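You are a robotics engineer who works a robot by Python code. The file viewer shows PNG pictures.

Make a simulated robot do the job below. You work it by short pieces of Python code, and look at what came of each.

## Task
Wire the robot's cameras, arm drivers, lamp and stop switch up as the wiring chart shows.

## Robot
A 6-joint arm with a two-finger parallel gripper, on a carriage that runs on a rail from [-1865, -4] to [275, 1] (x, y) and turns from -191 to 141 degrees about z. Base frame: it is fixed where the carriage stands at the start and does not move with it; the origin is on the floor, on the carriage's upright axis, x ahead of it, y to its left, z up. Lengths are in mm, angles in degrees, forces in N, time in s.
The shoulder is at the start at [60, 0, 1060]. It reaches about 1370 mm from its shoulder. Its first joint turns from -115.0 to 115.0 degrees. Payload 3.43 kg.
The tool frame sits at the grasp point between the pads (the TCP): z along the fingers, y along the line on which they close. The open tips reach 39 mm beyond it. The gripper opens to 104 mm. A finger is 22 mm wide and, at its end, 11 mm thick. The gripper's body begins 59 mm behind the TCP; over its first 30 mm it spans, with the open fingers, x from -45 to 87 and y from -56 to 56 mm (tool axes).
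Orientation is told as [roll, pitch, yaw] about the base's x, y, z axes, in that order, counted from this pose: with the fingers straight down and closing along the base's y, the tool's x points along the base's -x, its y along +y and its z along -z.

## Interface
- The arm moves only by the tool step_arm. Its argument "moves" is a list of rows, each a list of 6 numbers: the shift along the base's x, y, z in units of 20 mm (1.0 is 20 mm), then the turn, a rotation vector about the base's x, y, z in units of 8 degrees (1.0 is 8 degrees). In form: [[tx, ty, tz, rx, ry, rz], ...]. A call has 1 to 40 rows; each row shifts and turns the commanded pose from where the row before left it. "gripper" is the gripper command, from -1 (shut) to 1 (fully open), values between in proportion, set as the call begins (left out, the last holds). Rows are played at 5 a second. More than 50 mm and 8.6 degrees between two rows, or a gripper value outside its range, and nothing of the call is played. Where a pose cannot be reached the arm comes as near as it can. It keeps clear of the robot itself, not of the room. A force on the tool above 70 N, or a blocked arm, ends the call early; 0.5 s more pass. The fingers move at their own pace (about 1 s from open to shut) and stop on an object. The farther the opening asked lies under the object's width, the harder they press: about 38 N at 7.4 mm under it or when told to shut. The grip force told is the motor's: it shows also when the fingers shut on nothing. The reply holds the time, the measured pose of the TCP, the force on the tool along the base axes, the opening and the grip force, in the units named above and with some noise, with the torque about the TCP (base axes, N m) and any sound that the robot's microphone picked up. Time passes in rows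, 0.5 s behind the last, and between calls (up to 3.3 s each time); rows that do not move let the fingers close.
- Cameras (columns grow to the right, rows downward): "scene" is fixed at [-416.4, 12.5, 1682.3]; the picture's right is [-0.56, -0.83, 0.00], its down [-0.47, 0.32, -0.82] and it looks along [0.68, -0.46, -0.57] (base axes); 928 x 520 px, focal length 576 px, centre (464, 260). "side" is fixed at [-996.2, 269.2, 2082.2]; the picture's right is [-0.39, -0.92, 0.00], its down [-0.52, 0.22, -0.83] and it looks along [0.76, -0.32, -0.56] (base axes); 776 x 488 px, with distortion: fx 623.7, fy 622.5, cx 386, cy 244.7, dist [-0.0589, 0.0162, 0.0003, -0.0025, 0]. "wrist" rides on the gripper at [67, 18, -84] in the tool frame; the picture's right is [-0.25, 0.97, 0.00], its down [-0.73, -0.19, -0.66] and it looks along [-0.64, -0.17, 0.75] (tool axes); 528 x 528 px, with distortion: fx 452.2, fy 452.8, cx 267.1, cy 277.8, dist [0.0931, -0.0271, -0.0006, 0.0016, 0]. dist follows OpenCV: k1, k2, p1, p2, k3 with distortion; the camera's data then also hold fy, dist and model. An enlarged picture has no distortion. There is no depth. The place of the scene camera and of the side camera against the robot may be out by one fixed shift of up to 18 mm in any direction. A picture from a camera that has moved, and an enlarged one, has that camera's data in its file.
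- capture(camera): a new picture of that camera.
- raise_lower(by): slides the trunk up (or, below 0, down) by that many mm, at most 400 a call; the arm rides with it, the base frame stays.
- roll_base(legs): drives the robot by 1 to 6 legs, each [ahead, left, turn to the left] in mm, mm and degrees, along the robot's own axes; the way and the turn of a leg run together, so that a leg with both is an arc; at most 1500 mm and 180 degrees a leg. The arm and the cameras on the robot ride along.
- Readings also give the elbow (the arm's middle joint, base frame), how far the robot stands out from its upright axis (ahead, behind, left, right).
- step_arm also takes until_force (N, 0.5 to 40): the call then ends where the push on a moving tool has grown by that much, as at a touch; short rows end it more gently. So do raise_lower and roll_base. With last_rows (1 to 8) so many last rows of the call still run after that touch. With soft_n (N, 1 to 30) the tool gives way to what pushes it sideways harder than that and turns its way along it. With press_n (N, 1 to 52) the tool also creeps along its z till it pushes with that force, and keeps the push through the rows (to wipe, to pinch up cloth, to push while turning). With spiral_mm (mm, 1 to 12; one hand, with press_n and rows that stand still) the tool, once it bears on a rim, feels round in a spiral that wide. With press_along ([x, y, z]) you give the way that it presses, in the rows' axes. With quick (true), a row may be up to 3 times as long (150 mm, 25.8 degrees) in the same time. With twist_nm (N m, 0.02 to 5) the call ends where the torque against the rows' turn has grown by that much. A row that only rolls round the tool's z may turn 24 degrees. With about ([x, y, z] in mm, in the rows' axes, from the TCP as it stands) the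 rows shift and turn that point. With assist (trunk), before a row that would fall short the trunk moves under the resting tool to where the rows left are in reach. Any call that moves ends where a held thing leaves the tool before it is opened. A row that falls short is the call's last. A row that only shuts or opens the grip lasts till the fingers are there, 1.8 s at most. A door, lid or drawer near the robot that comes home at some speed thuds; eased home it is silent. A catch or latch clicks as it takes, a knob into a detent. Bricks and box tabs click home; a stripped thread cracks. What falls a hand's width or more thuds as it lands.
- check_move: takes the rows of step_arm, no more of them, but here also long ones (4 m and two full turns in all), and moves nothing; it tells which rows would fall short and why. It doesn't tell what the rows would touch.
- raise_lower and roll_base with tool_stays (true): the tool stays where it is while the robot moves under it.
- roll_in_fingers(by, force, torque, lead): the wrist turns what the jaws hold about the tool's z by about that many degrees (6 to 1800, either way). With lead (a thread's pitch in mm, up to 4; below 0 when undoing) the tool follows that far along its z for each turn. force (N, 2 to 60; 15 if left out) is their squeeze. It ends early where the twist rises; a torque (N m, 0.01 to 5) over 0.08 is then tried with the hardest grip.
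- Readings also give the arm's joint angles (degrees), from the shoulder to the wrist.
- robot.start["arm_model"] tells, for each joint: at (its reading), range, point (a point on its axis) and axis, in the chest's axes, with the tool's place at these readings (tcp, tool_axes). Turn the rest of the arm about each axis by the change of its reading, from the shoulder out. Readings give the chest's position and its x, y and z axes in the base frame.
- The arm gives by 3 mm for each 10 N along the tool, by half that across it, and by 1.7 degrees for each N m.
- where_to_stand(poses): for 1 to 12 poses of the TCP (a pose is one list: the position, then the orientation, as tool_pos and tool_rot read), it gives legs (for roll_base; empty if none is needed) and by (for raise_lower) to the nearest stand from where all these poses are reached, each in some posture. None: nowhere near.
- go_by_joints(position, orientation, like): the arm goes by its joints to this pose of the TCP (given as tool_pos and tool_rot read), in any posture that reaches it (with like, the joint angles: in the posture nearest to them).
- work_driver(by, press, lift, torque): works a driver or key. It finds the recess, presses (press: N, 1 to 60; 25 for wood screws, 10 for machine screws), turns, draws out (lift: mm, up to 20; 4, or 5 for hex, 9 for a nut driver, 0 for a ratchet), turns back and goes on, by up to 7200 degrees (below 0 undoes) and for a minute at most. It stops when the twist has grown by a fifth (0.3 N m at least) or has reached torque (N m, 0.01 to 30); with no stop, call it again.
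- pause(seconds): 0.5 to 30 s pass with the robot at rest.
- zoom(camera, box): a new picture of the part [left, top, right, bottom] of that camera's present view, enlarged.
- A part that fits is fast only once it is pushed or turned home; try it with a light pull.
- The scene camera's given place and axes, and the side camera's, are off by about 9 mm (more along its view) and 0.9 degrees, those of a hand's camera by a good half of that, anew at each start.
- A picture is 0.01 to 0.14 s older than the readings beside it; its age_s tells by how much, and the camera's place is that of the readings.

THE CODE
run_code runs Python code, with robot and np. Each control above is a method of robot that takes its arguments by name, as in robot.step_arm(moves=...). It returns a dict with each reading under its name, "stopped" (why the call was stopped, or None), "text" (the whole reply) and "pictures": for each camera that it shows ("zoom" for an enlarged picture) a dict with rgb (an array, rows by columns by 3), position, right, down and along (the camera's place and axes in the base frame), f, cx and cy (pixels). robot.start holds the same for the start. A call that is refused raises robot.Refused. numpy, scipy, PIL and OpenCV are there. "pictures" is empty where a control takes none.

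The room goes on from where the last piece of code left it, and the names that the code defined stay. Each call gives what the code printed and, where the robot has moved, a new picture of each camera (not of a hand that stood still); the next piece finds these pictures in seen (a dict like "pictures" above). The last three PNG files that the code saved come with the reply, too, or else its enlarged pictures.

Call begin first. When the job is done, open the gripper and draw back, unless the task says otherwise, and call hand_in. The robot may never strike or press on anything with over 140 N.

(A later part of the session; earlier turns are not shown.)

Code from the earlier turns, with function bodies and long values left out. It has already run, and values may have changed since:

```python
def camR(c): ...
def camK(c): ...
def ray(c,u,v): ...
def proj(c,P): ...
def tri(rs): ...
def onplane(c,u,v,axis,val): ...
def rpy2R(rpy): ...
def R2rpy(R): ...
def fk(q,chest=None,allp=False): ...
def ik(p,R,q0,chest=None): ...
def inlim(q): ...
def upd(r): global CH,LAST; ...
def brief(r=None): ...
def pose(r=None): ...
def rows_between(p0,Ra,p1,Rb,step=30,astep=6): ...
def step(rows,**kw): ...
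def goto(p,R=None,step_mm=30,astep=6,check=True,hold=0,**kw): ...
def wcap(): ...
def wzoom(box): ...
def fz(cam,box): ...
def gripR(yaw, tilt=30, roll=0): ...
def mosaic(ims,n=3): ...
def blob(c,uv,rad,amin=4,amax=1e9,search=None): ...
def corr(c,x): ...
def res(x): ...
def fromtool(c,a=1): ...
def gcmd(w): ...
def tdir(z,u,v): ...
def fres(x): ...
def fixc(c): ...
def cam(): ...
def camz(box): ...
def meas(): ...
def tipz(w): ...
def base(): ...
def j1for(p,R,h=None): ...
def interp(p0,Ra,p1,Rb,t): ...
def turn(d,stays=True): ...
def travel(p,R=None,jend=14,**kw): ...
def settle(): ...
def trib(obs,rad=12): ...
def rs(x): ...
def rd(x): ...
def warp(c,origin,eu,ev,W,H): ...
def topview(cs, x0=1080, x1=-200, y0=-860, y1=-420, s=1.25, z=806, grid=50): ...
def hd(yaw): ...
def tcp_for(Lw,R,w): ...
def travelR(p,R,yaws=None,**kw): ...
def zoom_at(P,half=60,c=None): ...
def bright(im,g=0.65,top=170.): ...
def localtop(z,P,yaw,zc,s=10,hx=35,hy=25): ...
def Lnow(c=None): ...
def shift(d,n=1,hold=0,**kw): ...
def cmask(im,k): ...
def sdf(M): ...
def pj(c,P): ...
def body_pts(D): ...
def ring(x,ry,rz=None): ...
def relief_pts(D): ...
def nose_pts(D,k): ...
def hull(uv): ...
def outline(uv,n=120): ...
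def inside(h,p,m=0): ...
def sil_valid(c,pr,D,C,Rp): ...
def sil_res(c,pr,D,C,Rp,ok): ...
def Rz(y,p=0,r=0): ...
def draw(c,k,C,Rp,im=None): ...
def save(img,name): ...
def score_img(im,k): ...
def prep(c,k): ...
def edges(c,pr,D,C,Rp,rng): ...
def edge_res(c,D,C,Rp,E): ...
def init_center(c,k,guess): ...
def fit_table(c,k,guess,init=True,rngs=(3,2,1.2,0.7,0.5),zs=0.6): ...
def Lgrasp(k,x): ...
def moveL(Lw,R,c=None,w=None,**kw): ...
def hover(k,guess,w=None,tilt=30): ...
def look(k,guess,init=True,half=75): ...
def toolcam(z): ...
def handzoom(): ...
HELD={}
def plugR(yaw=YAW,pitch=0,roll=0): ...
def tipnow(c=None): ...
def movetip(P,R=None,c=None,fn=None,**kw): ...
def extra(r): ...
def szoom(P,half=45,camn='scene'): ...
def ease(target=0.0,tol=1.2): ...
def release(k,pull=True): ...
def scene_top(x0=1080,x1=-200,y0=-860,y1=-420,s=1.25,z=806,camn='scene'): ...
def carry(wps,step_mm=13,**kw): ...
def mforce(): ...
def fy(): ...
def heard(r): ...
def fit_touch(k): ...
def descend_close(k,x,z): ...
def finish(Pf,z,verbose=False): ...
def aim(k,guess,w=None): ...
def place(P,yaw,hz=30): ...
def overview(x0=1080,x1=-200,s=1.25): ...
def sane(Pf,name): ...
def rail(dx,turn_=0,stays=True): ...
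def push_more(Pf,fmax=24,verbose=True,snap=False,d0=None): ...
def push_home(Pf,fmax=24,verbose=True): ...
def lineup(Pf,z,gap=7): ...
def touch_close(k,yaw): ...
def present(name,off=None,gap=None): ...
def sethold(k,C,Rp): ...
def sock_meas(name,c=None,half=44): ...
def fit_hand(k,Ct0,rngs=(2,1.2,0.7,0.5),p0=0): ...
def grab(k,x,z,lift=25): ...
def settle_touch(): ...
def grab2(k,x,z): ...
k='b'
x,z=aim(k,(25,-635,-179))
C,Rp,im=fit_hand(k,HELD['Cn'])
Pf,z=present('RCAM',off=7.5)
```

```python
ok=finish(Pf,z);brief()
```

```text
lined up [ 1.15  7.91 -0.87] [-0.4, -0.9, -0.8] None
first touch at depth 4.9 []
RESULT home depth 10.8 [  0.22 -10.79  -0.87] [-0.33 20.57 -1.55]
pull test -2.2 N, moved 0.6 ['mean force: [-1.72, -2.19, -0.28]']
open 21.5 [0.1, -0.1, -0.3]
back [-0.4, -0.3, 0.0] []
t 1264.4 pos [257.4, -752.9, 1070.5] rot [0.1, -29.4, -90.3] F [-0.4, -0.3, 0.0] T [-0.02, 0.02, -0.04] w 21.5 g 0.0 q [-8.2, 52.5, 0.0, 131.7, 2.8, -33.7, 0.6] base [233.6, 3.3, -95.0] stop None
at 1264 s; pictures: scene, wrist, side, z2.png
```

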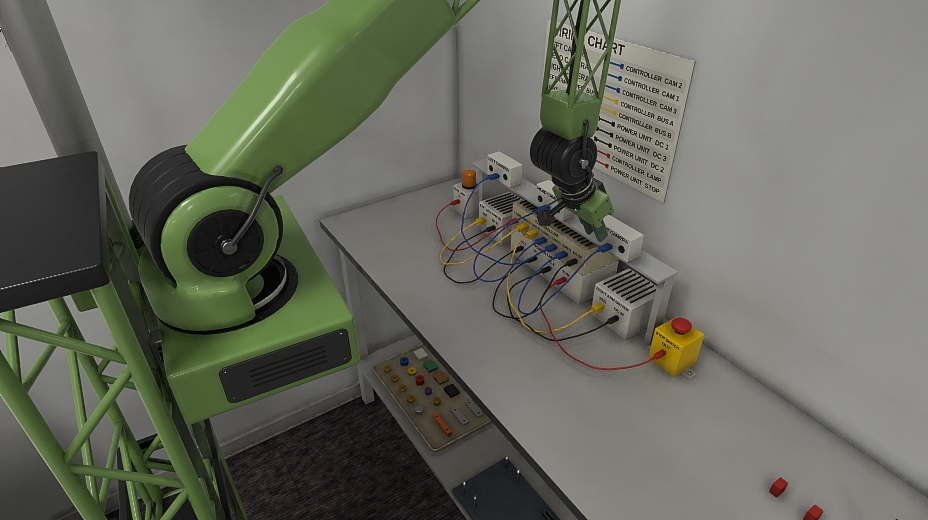

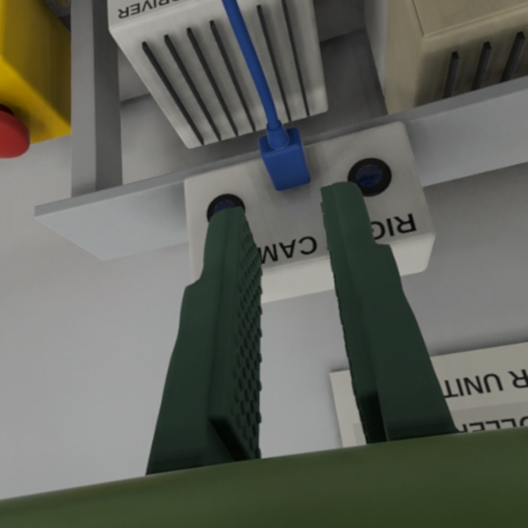

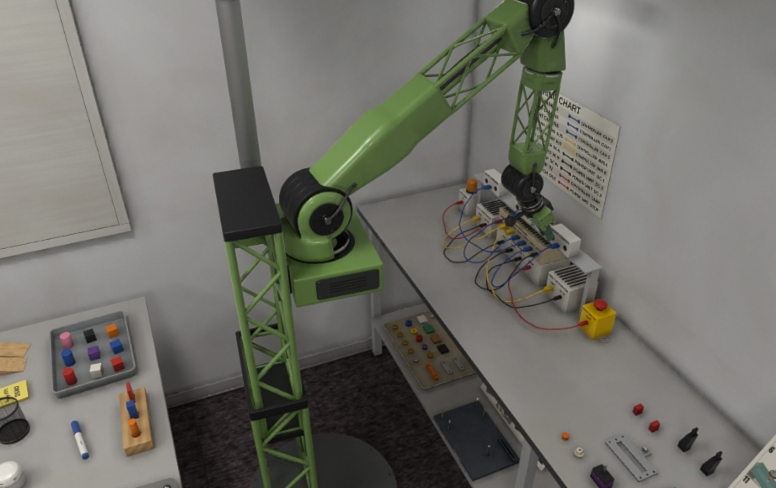

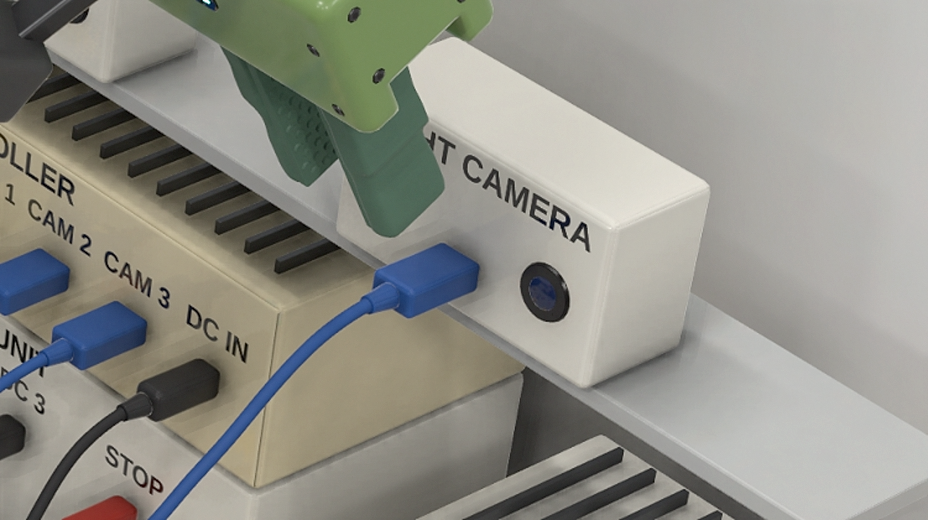

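```python
shift([0,40,60],5,0)
travel([500,-690,1140],gripR(-88),jend=18);brief()
travel([760,-560,1150],gripR(-80),gripper=1,jend=18);step([[0]*6]*5,gripper=1);brief()
save(bright(szoom([130,-780,880],60)['rgb'],0.8,200),'z1.png')
save(bright(szoom([430,-780,915],52)['rgb'],0.8,200),'z2.png')
save(bright(szoom([720,-780,915],42)['rgb'],0.8,200),'z3.png')
```

```text
t 1272.1 pos [501.0, -690.3, 1139.7] rot [-0.4, -30.0, -87.8] F [-0.3, -0.7, -0.8] T [0.02, -0.01, -0.03] w 21.5 g 0.1 q [-7.7, 45.9, 0.0, 133.0, 24.9, -29.0, -1.7] base [232.0, 0.8, -72.4] stop None
t 1279.4 pos [760.7, -560.4, 1148.7] rot [-0.2, -30.0, -79.9] F [0.4, 0.0, 0.2] T [0.0, 0.0, 0.0] w 104.4 g 0.0 q [-9.0, 45.7, 0.0, 127.7, 48.4, -25.2, -10.3] base [230.3, 0.6, -50.0] stop None
at 1279 s; pictures: scene, wrist, side, z1.png, z2.png, z3.png
```

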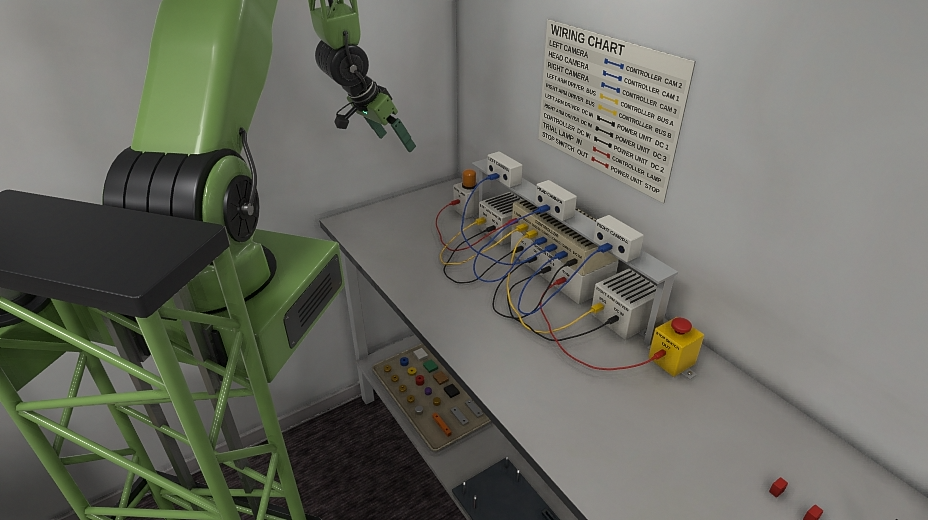

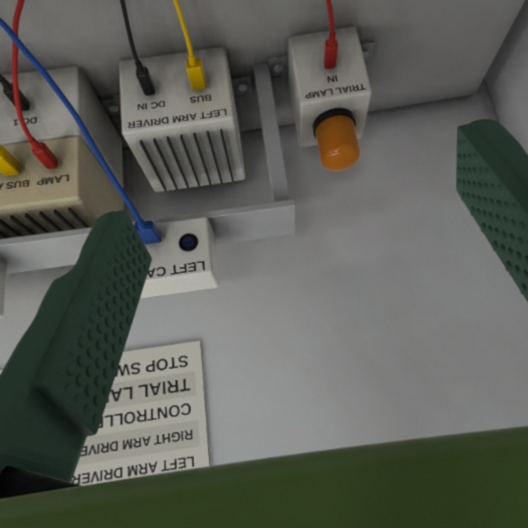

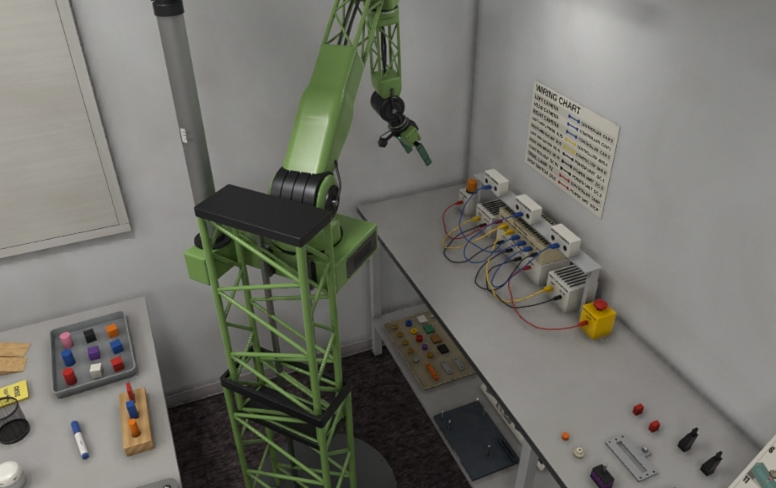

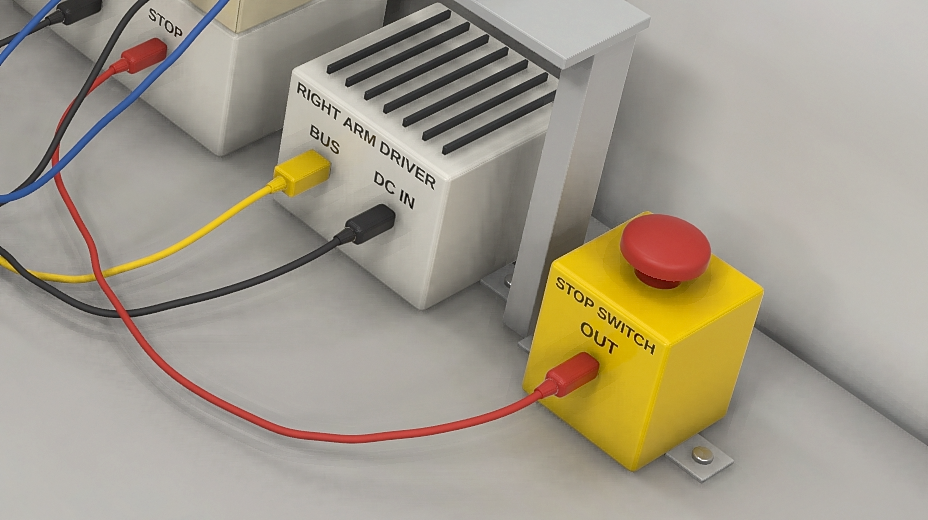

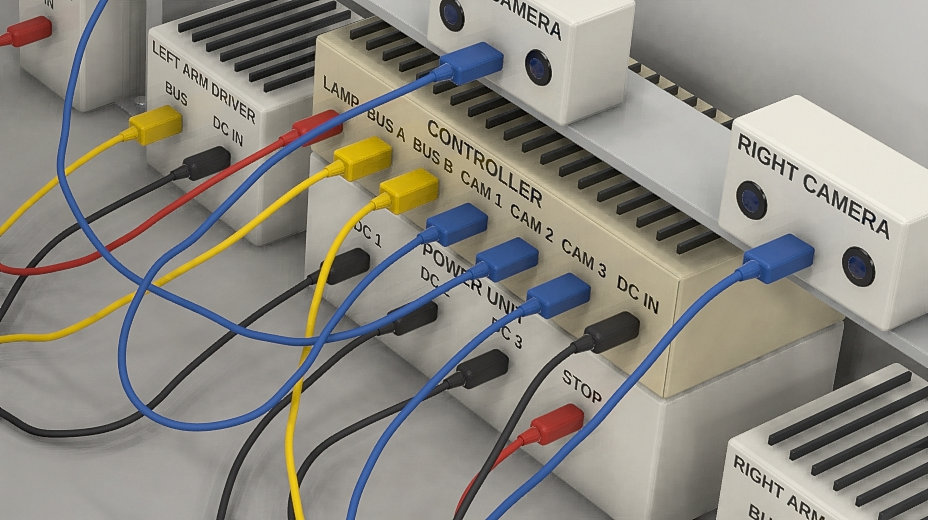

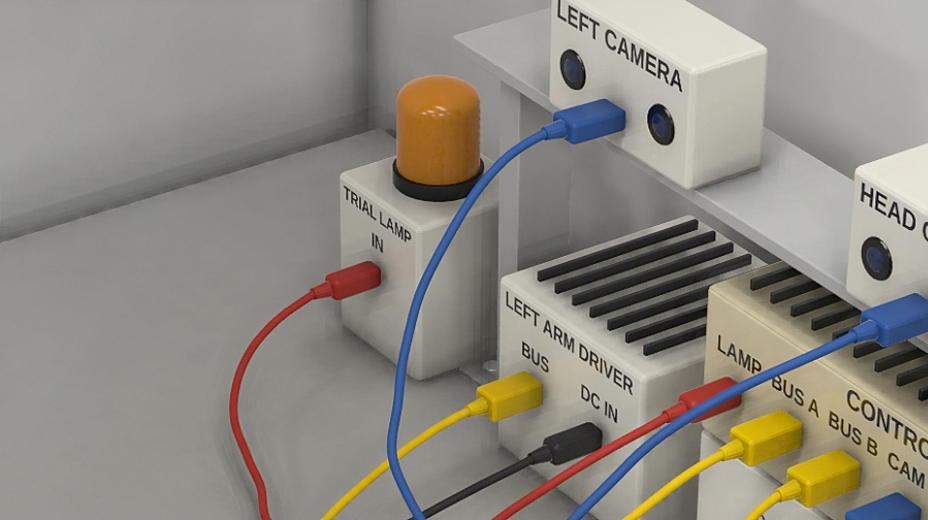

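```python
za=robot.zoom(camera='scene',box=[520,10,720,210])['pictures']['zoom']
save(bright(za['rgb'],0.8,200),'z1.png')
zb=robot.zoom(camera='scene',box=[420,165,620,305])['pictures']['zoom']
save(bright(zb['rgb'],0.8,200),'z2.png')
zc=robot.zoom(camera='scene',box=[480,235,680,375])['pictures']['zoom']
save(bright(zc['rgb'],0.8,200),'z3.png')
```

```text
at 1279 s; pictures: z1.png, z2.png, z3.png
```

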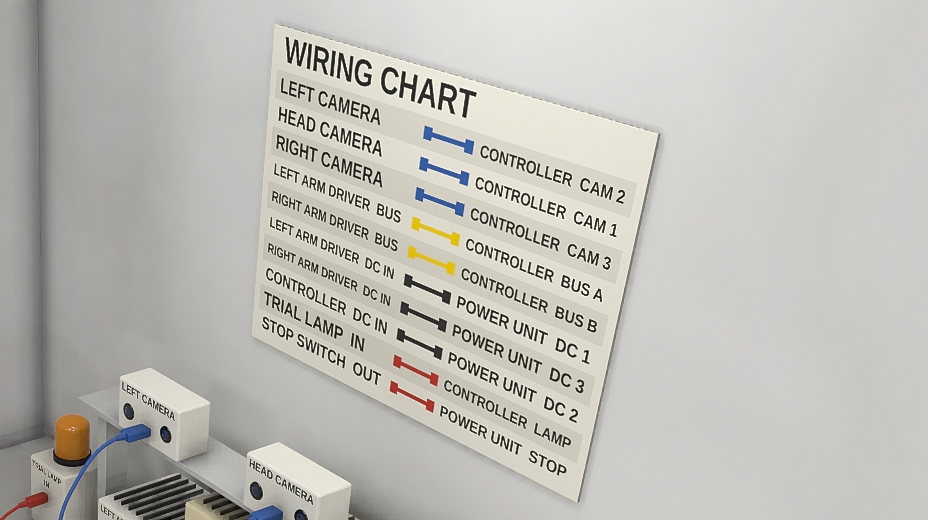

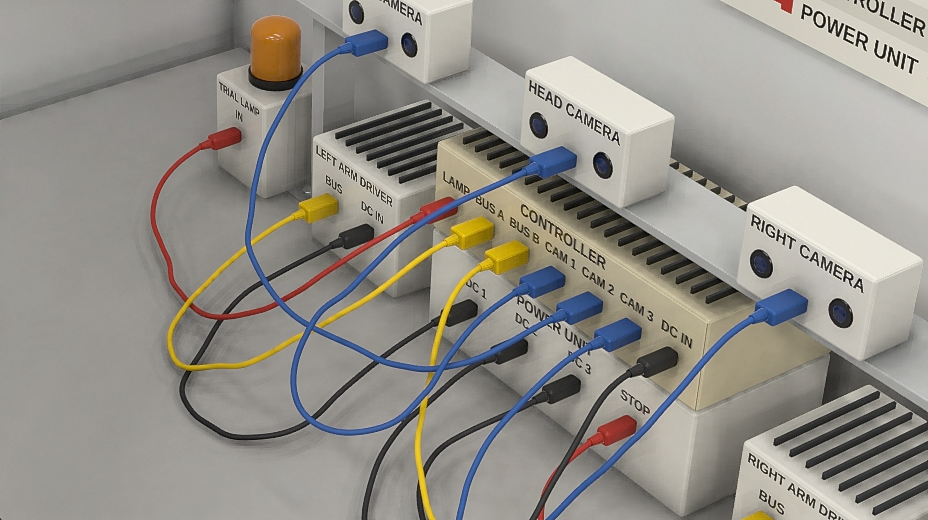

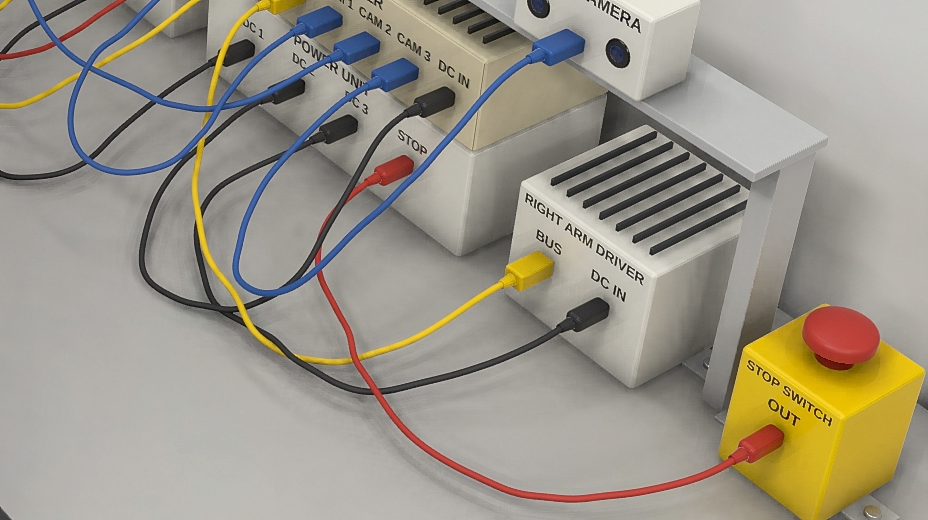

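Request:
hand_in()

```text
Handed in.
```

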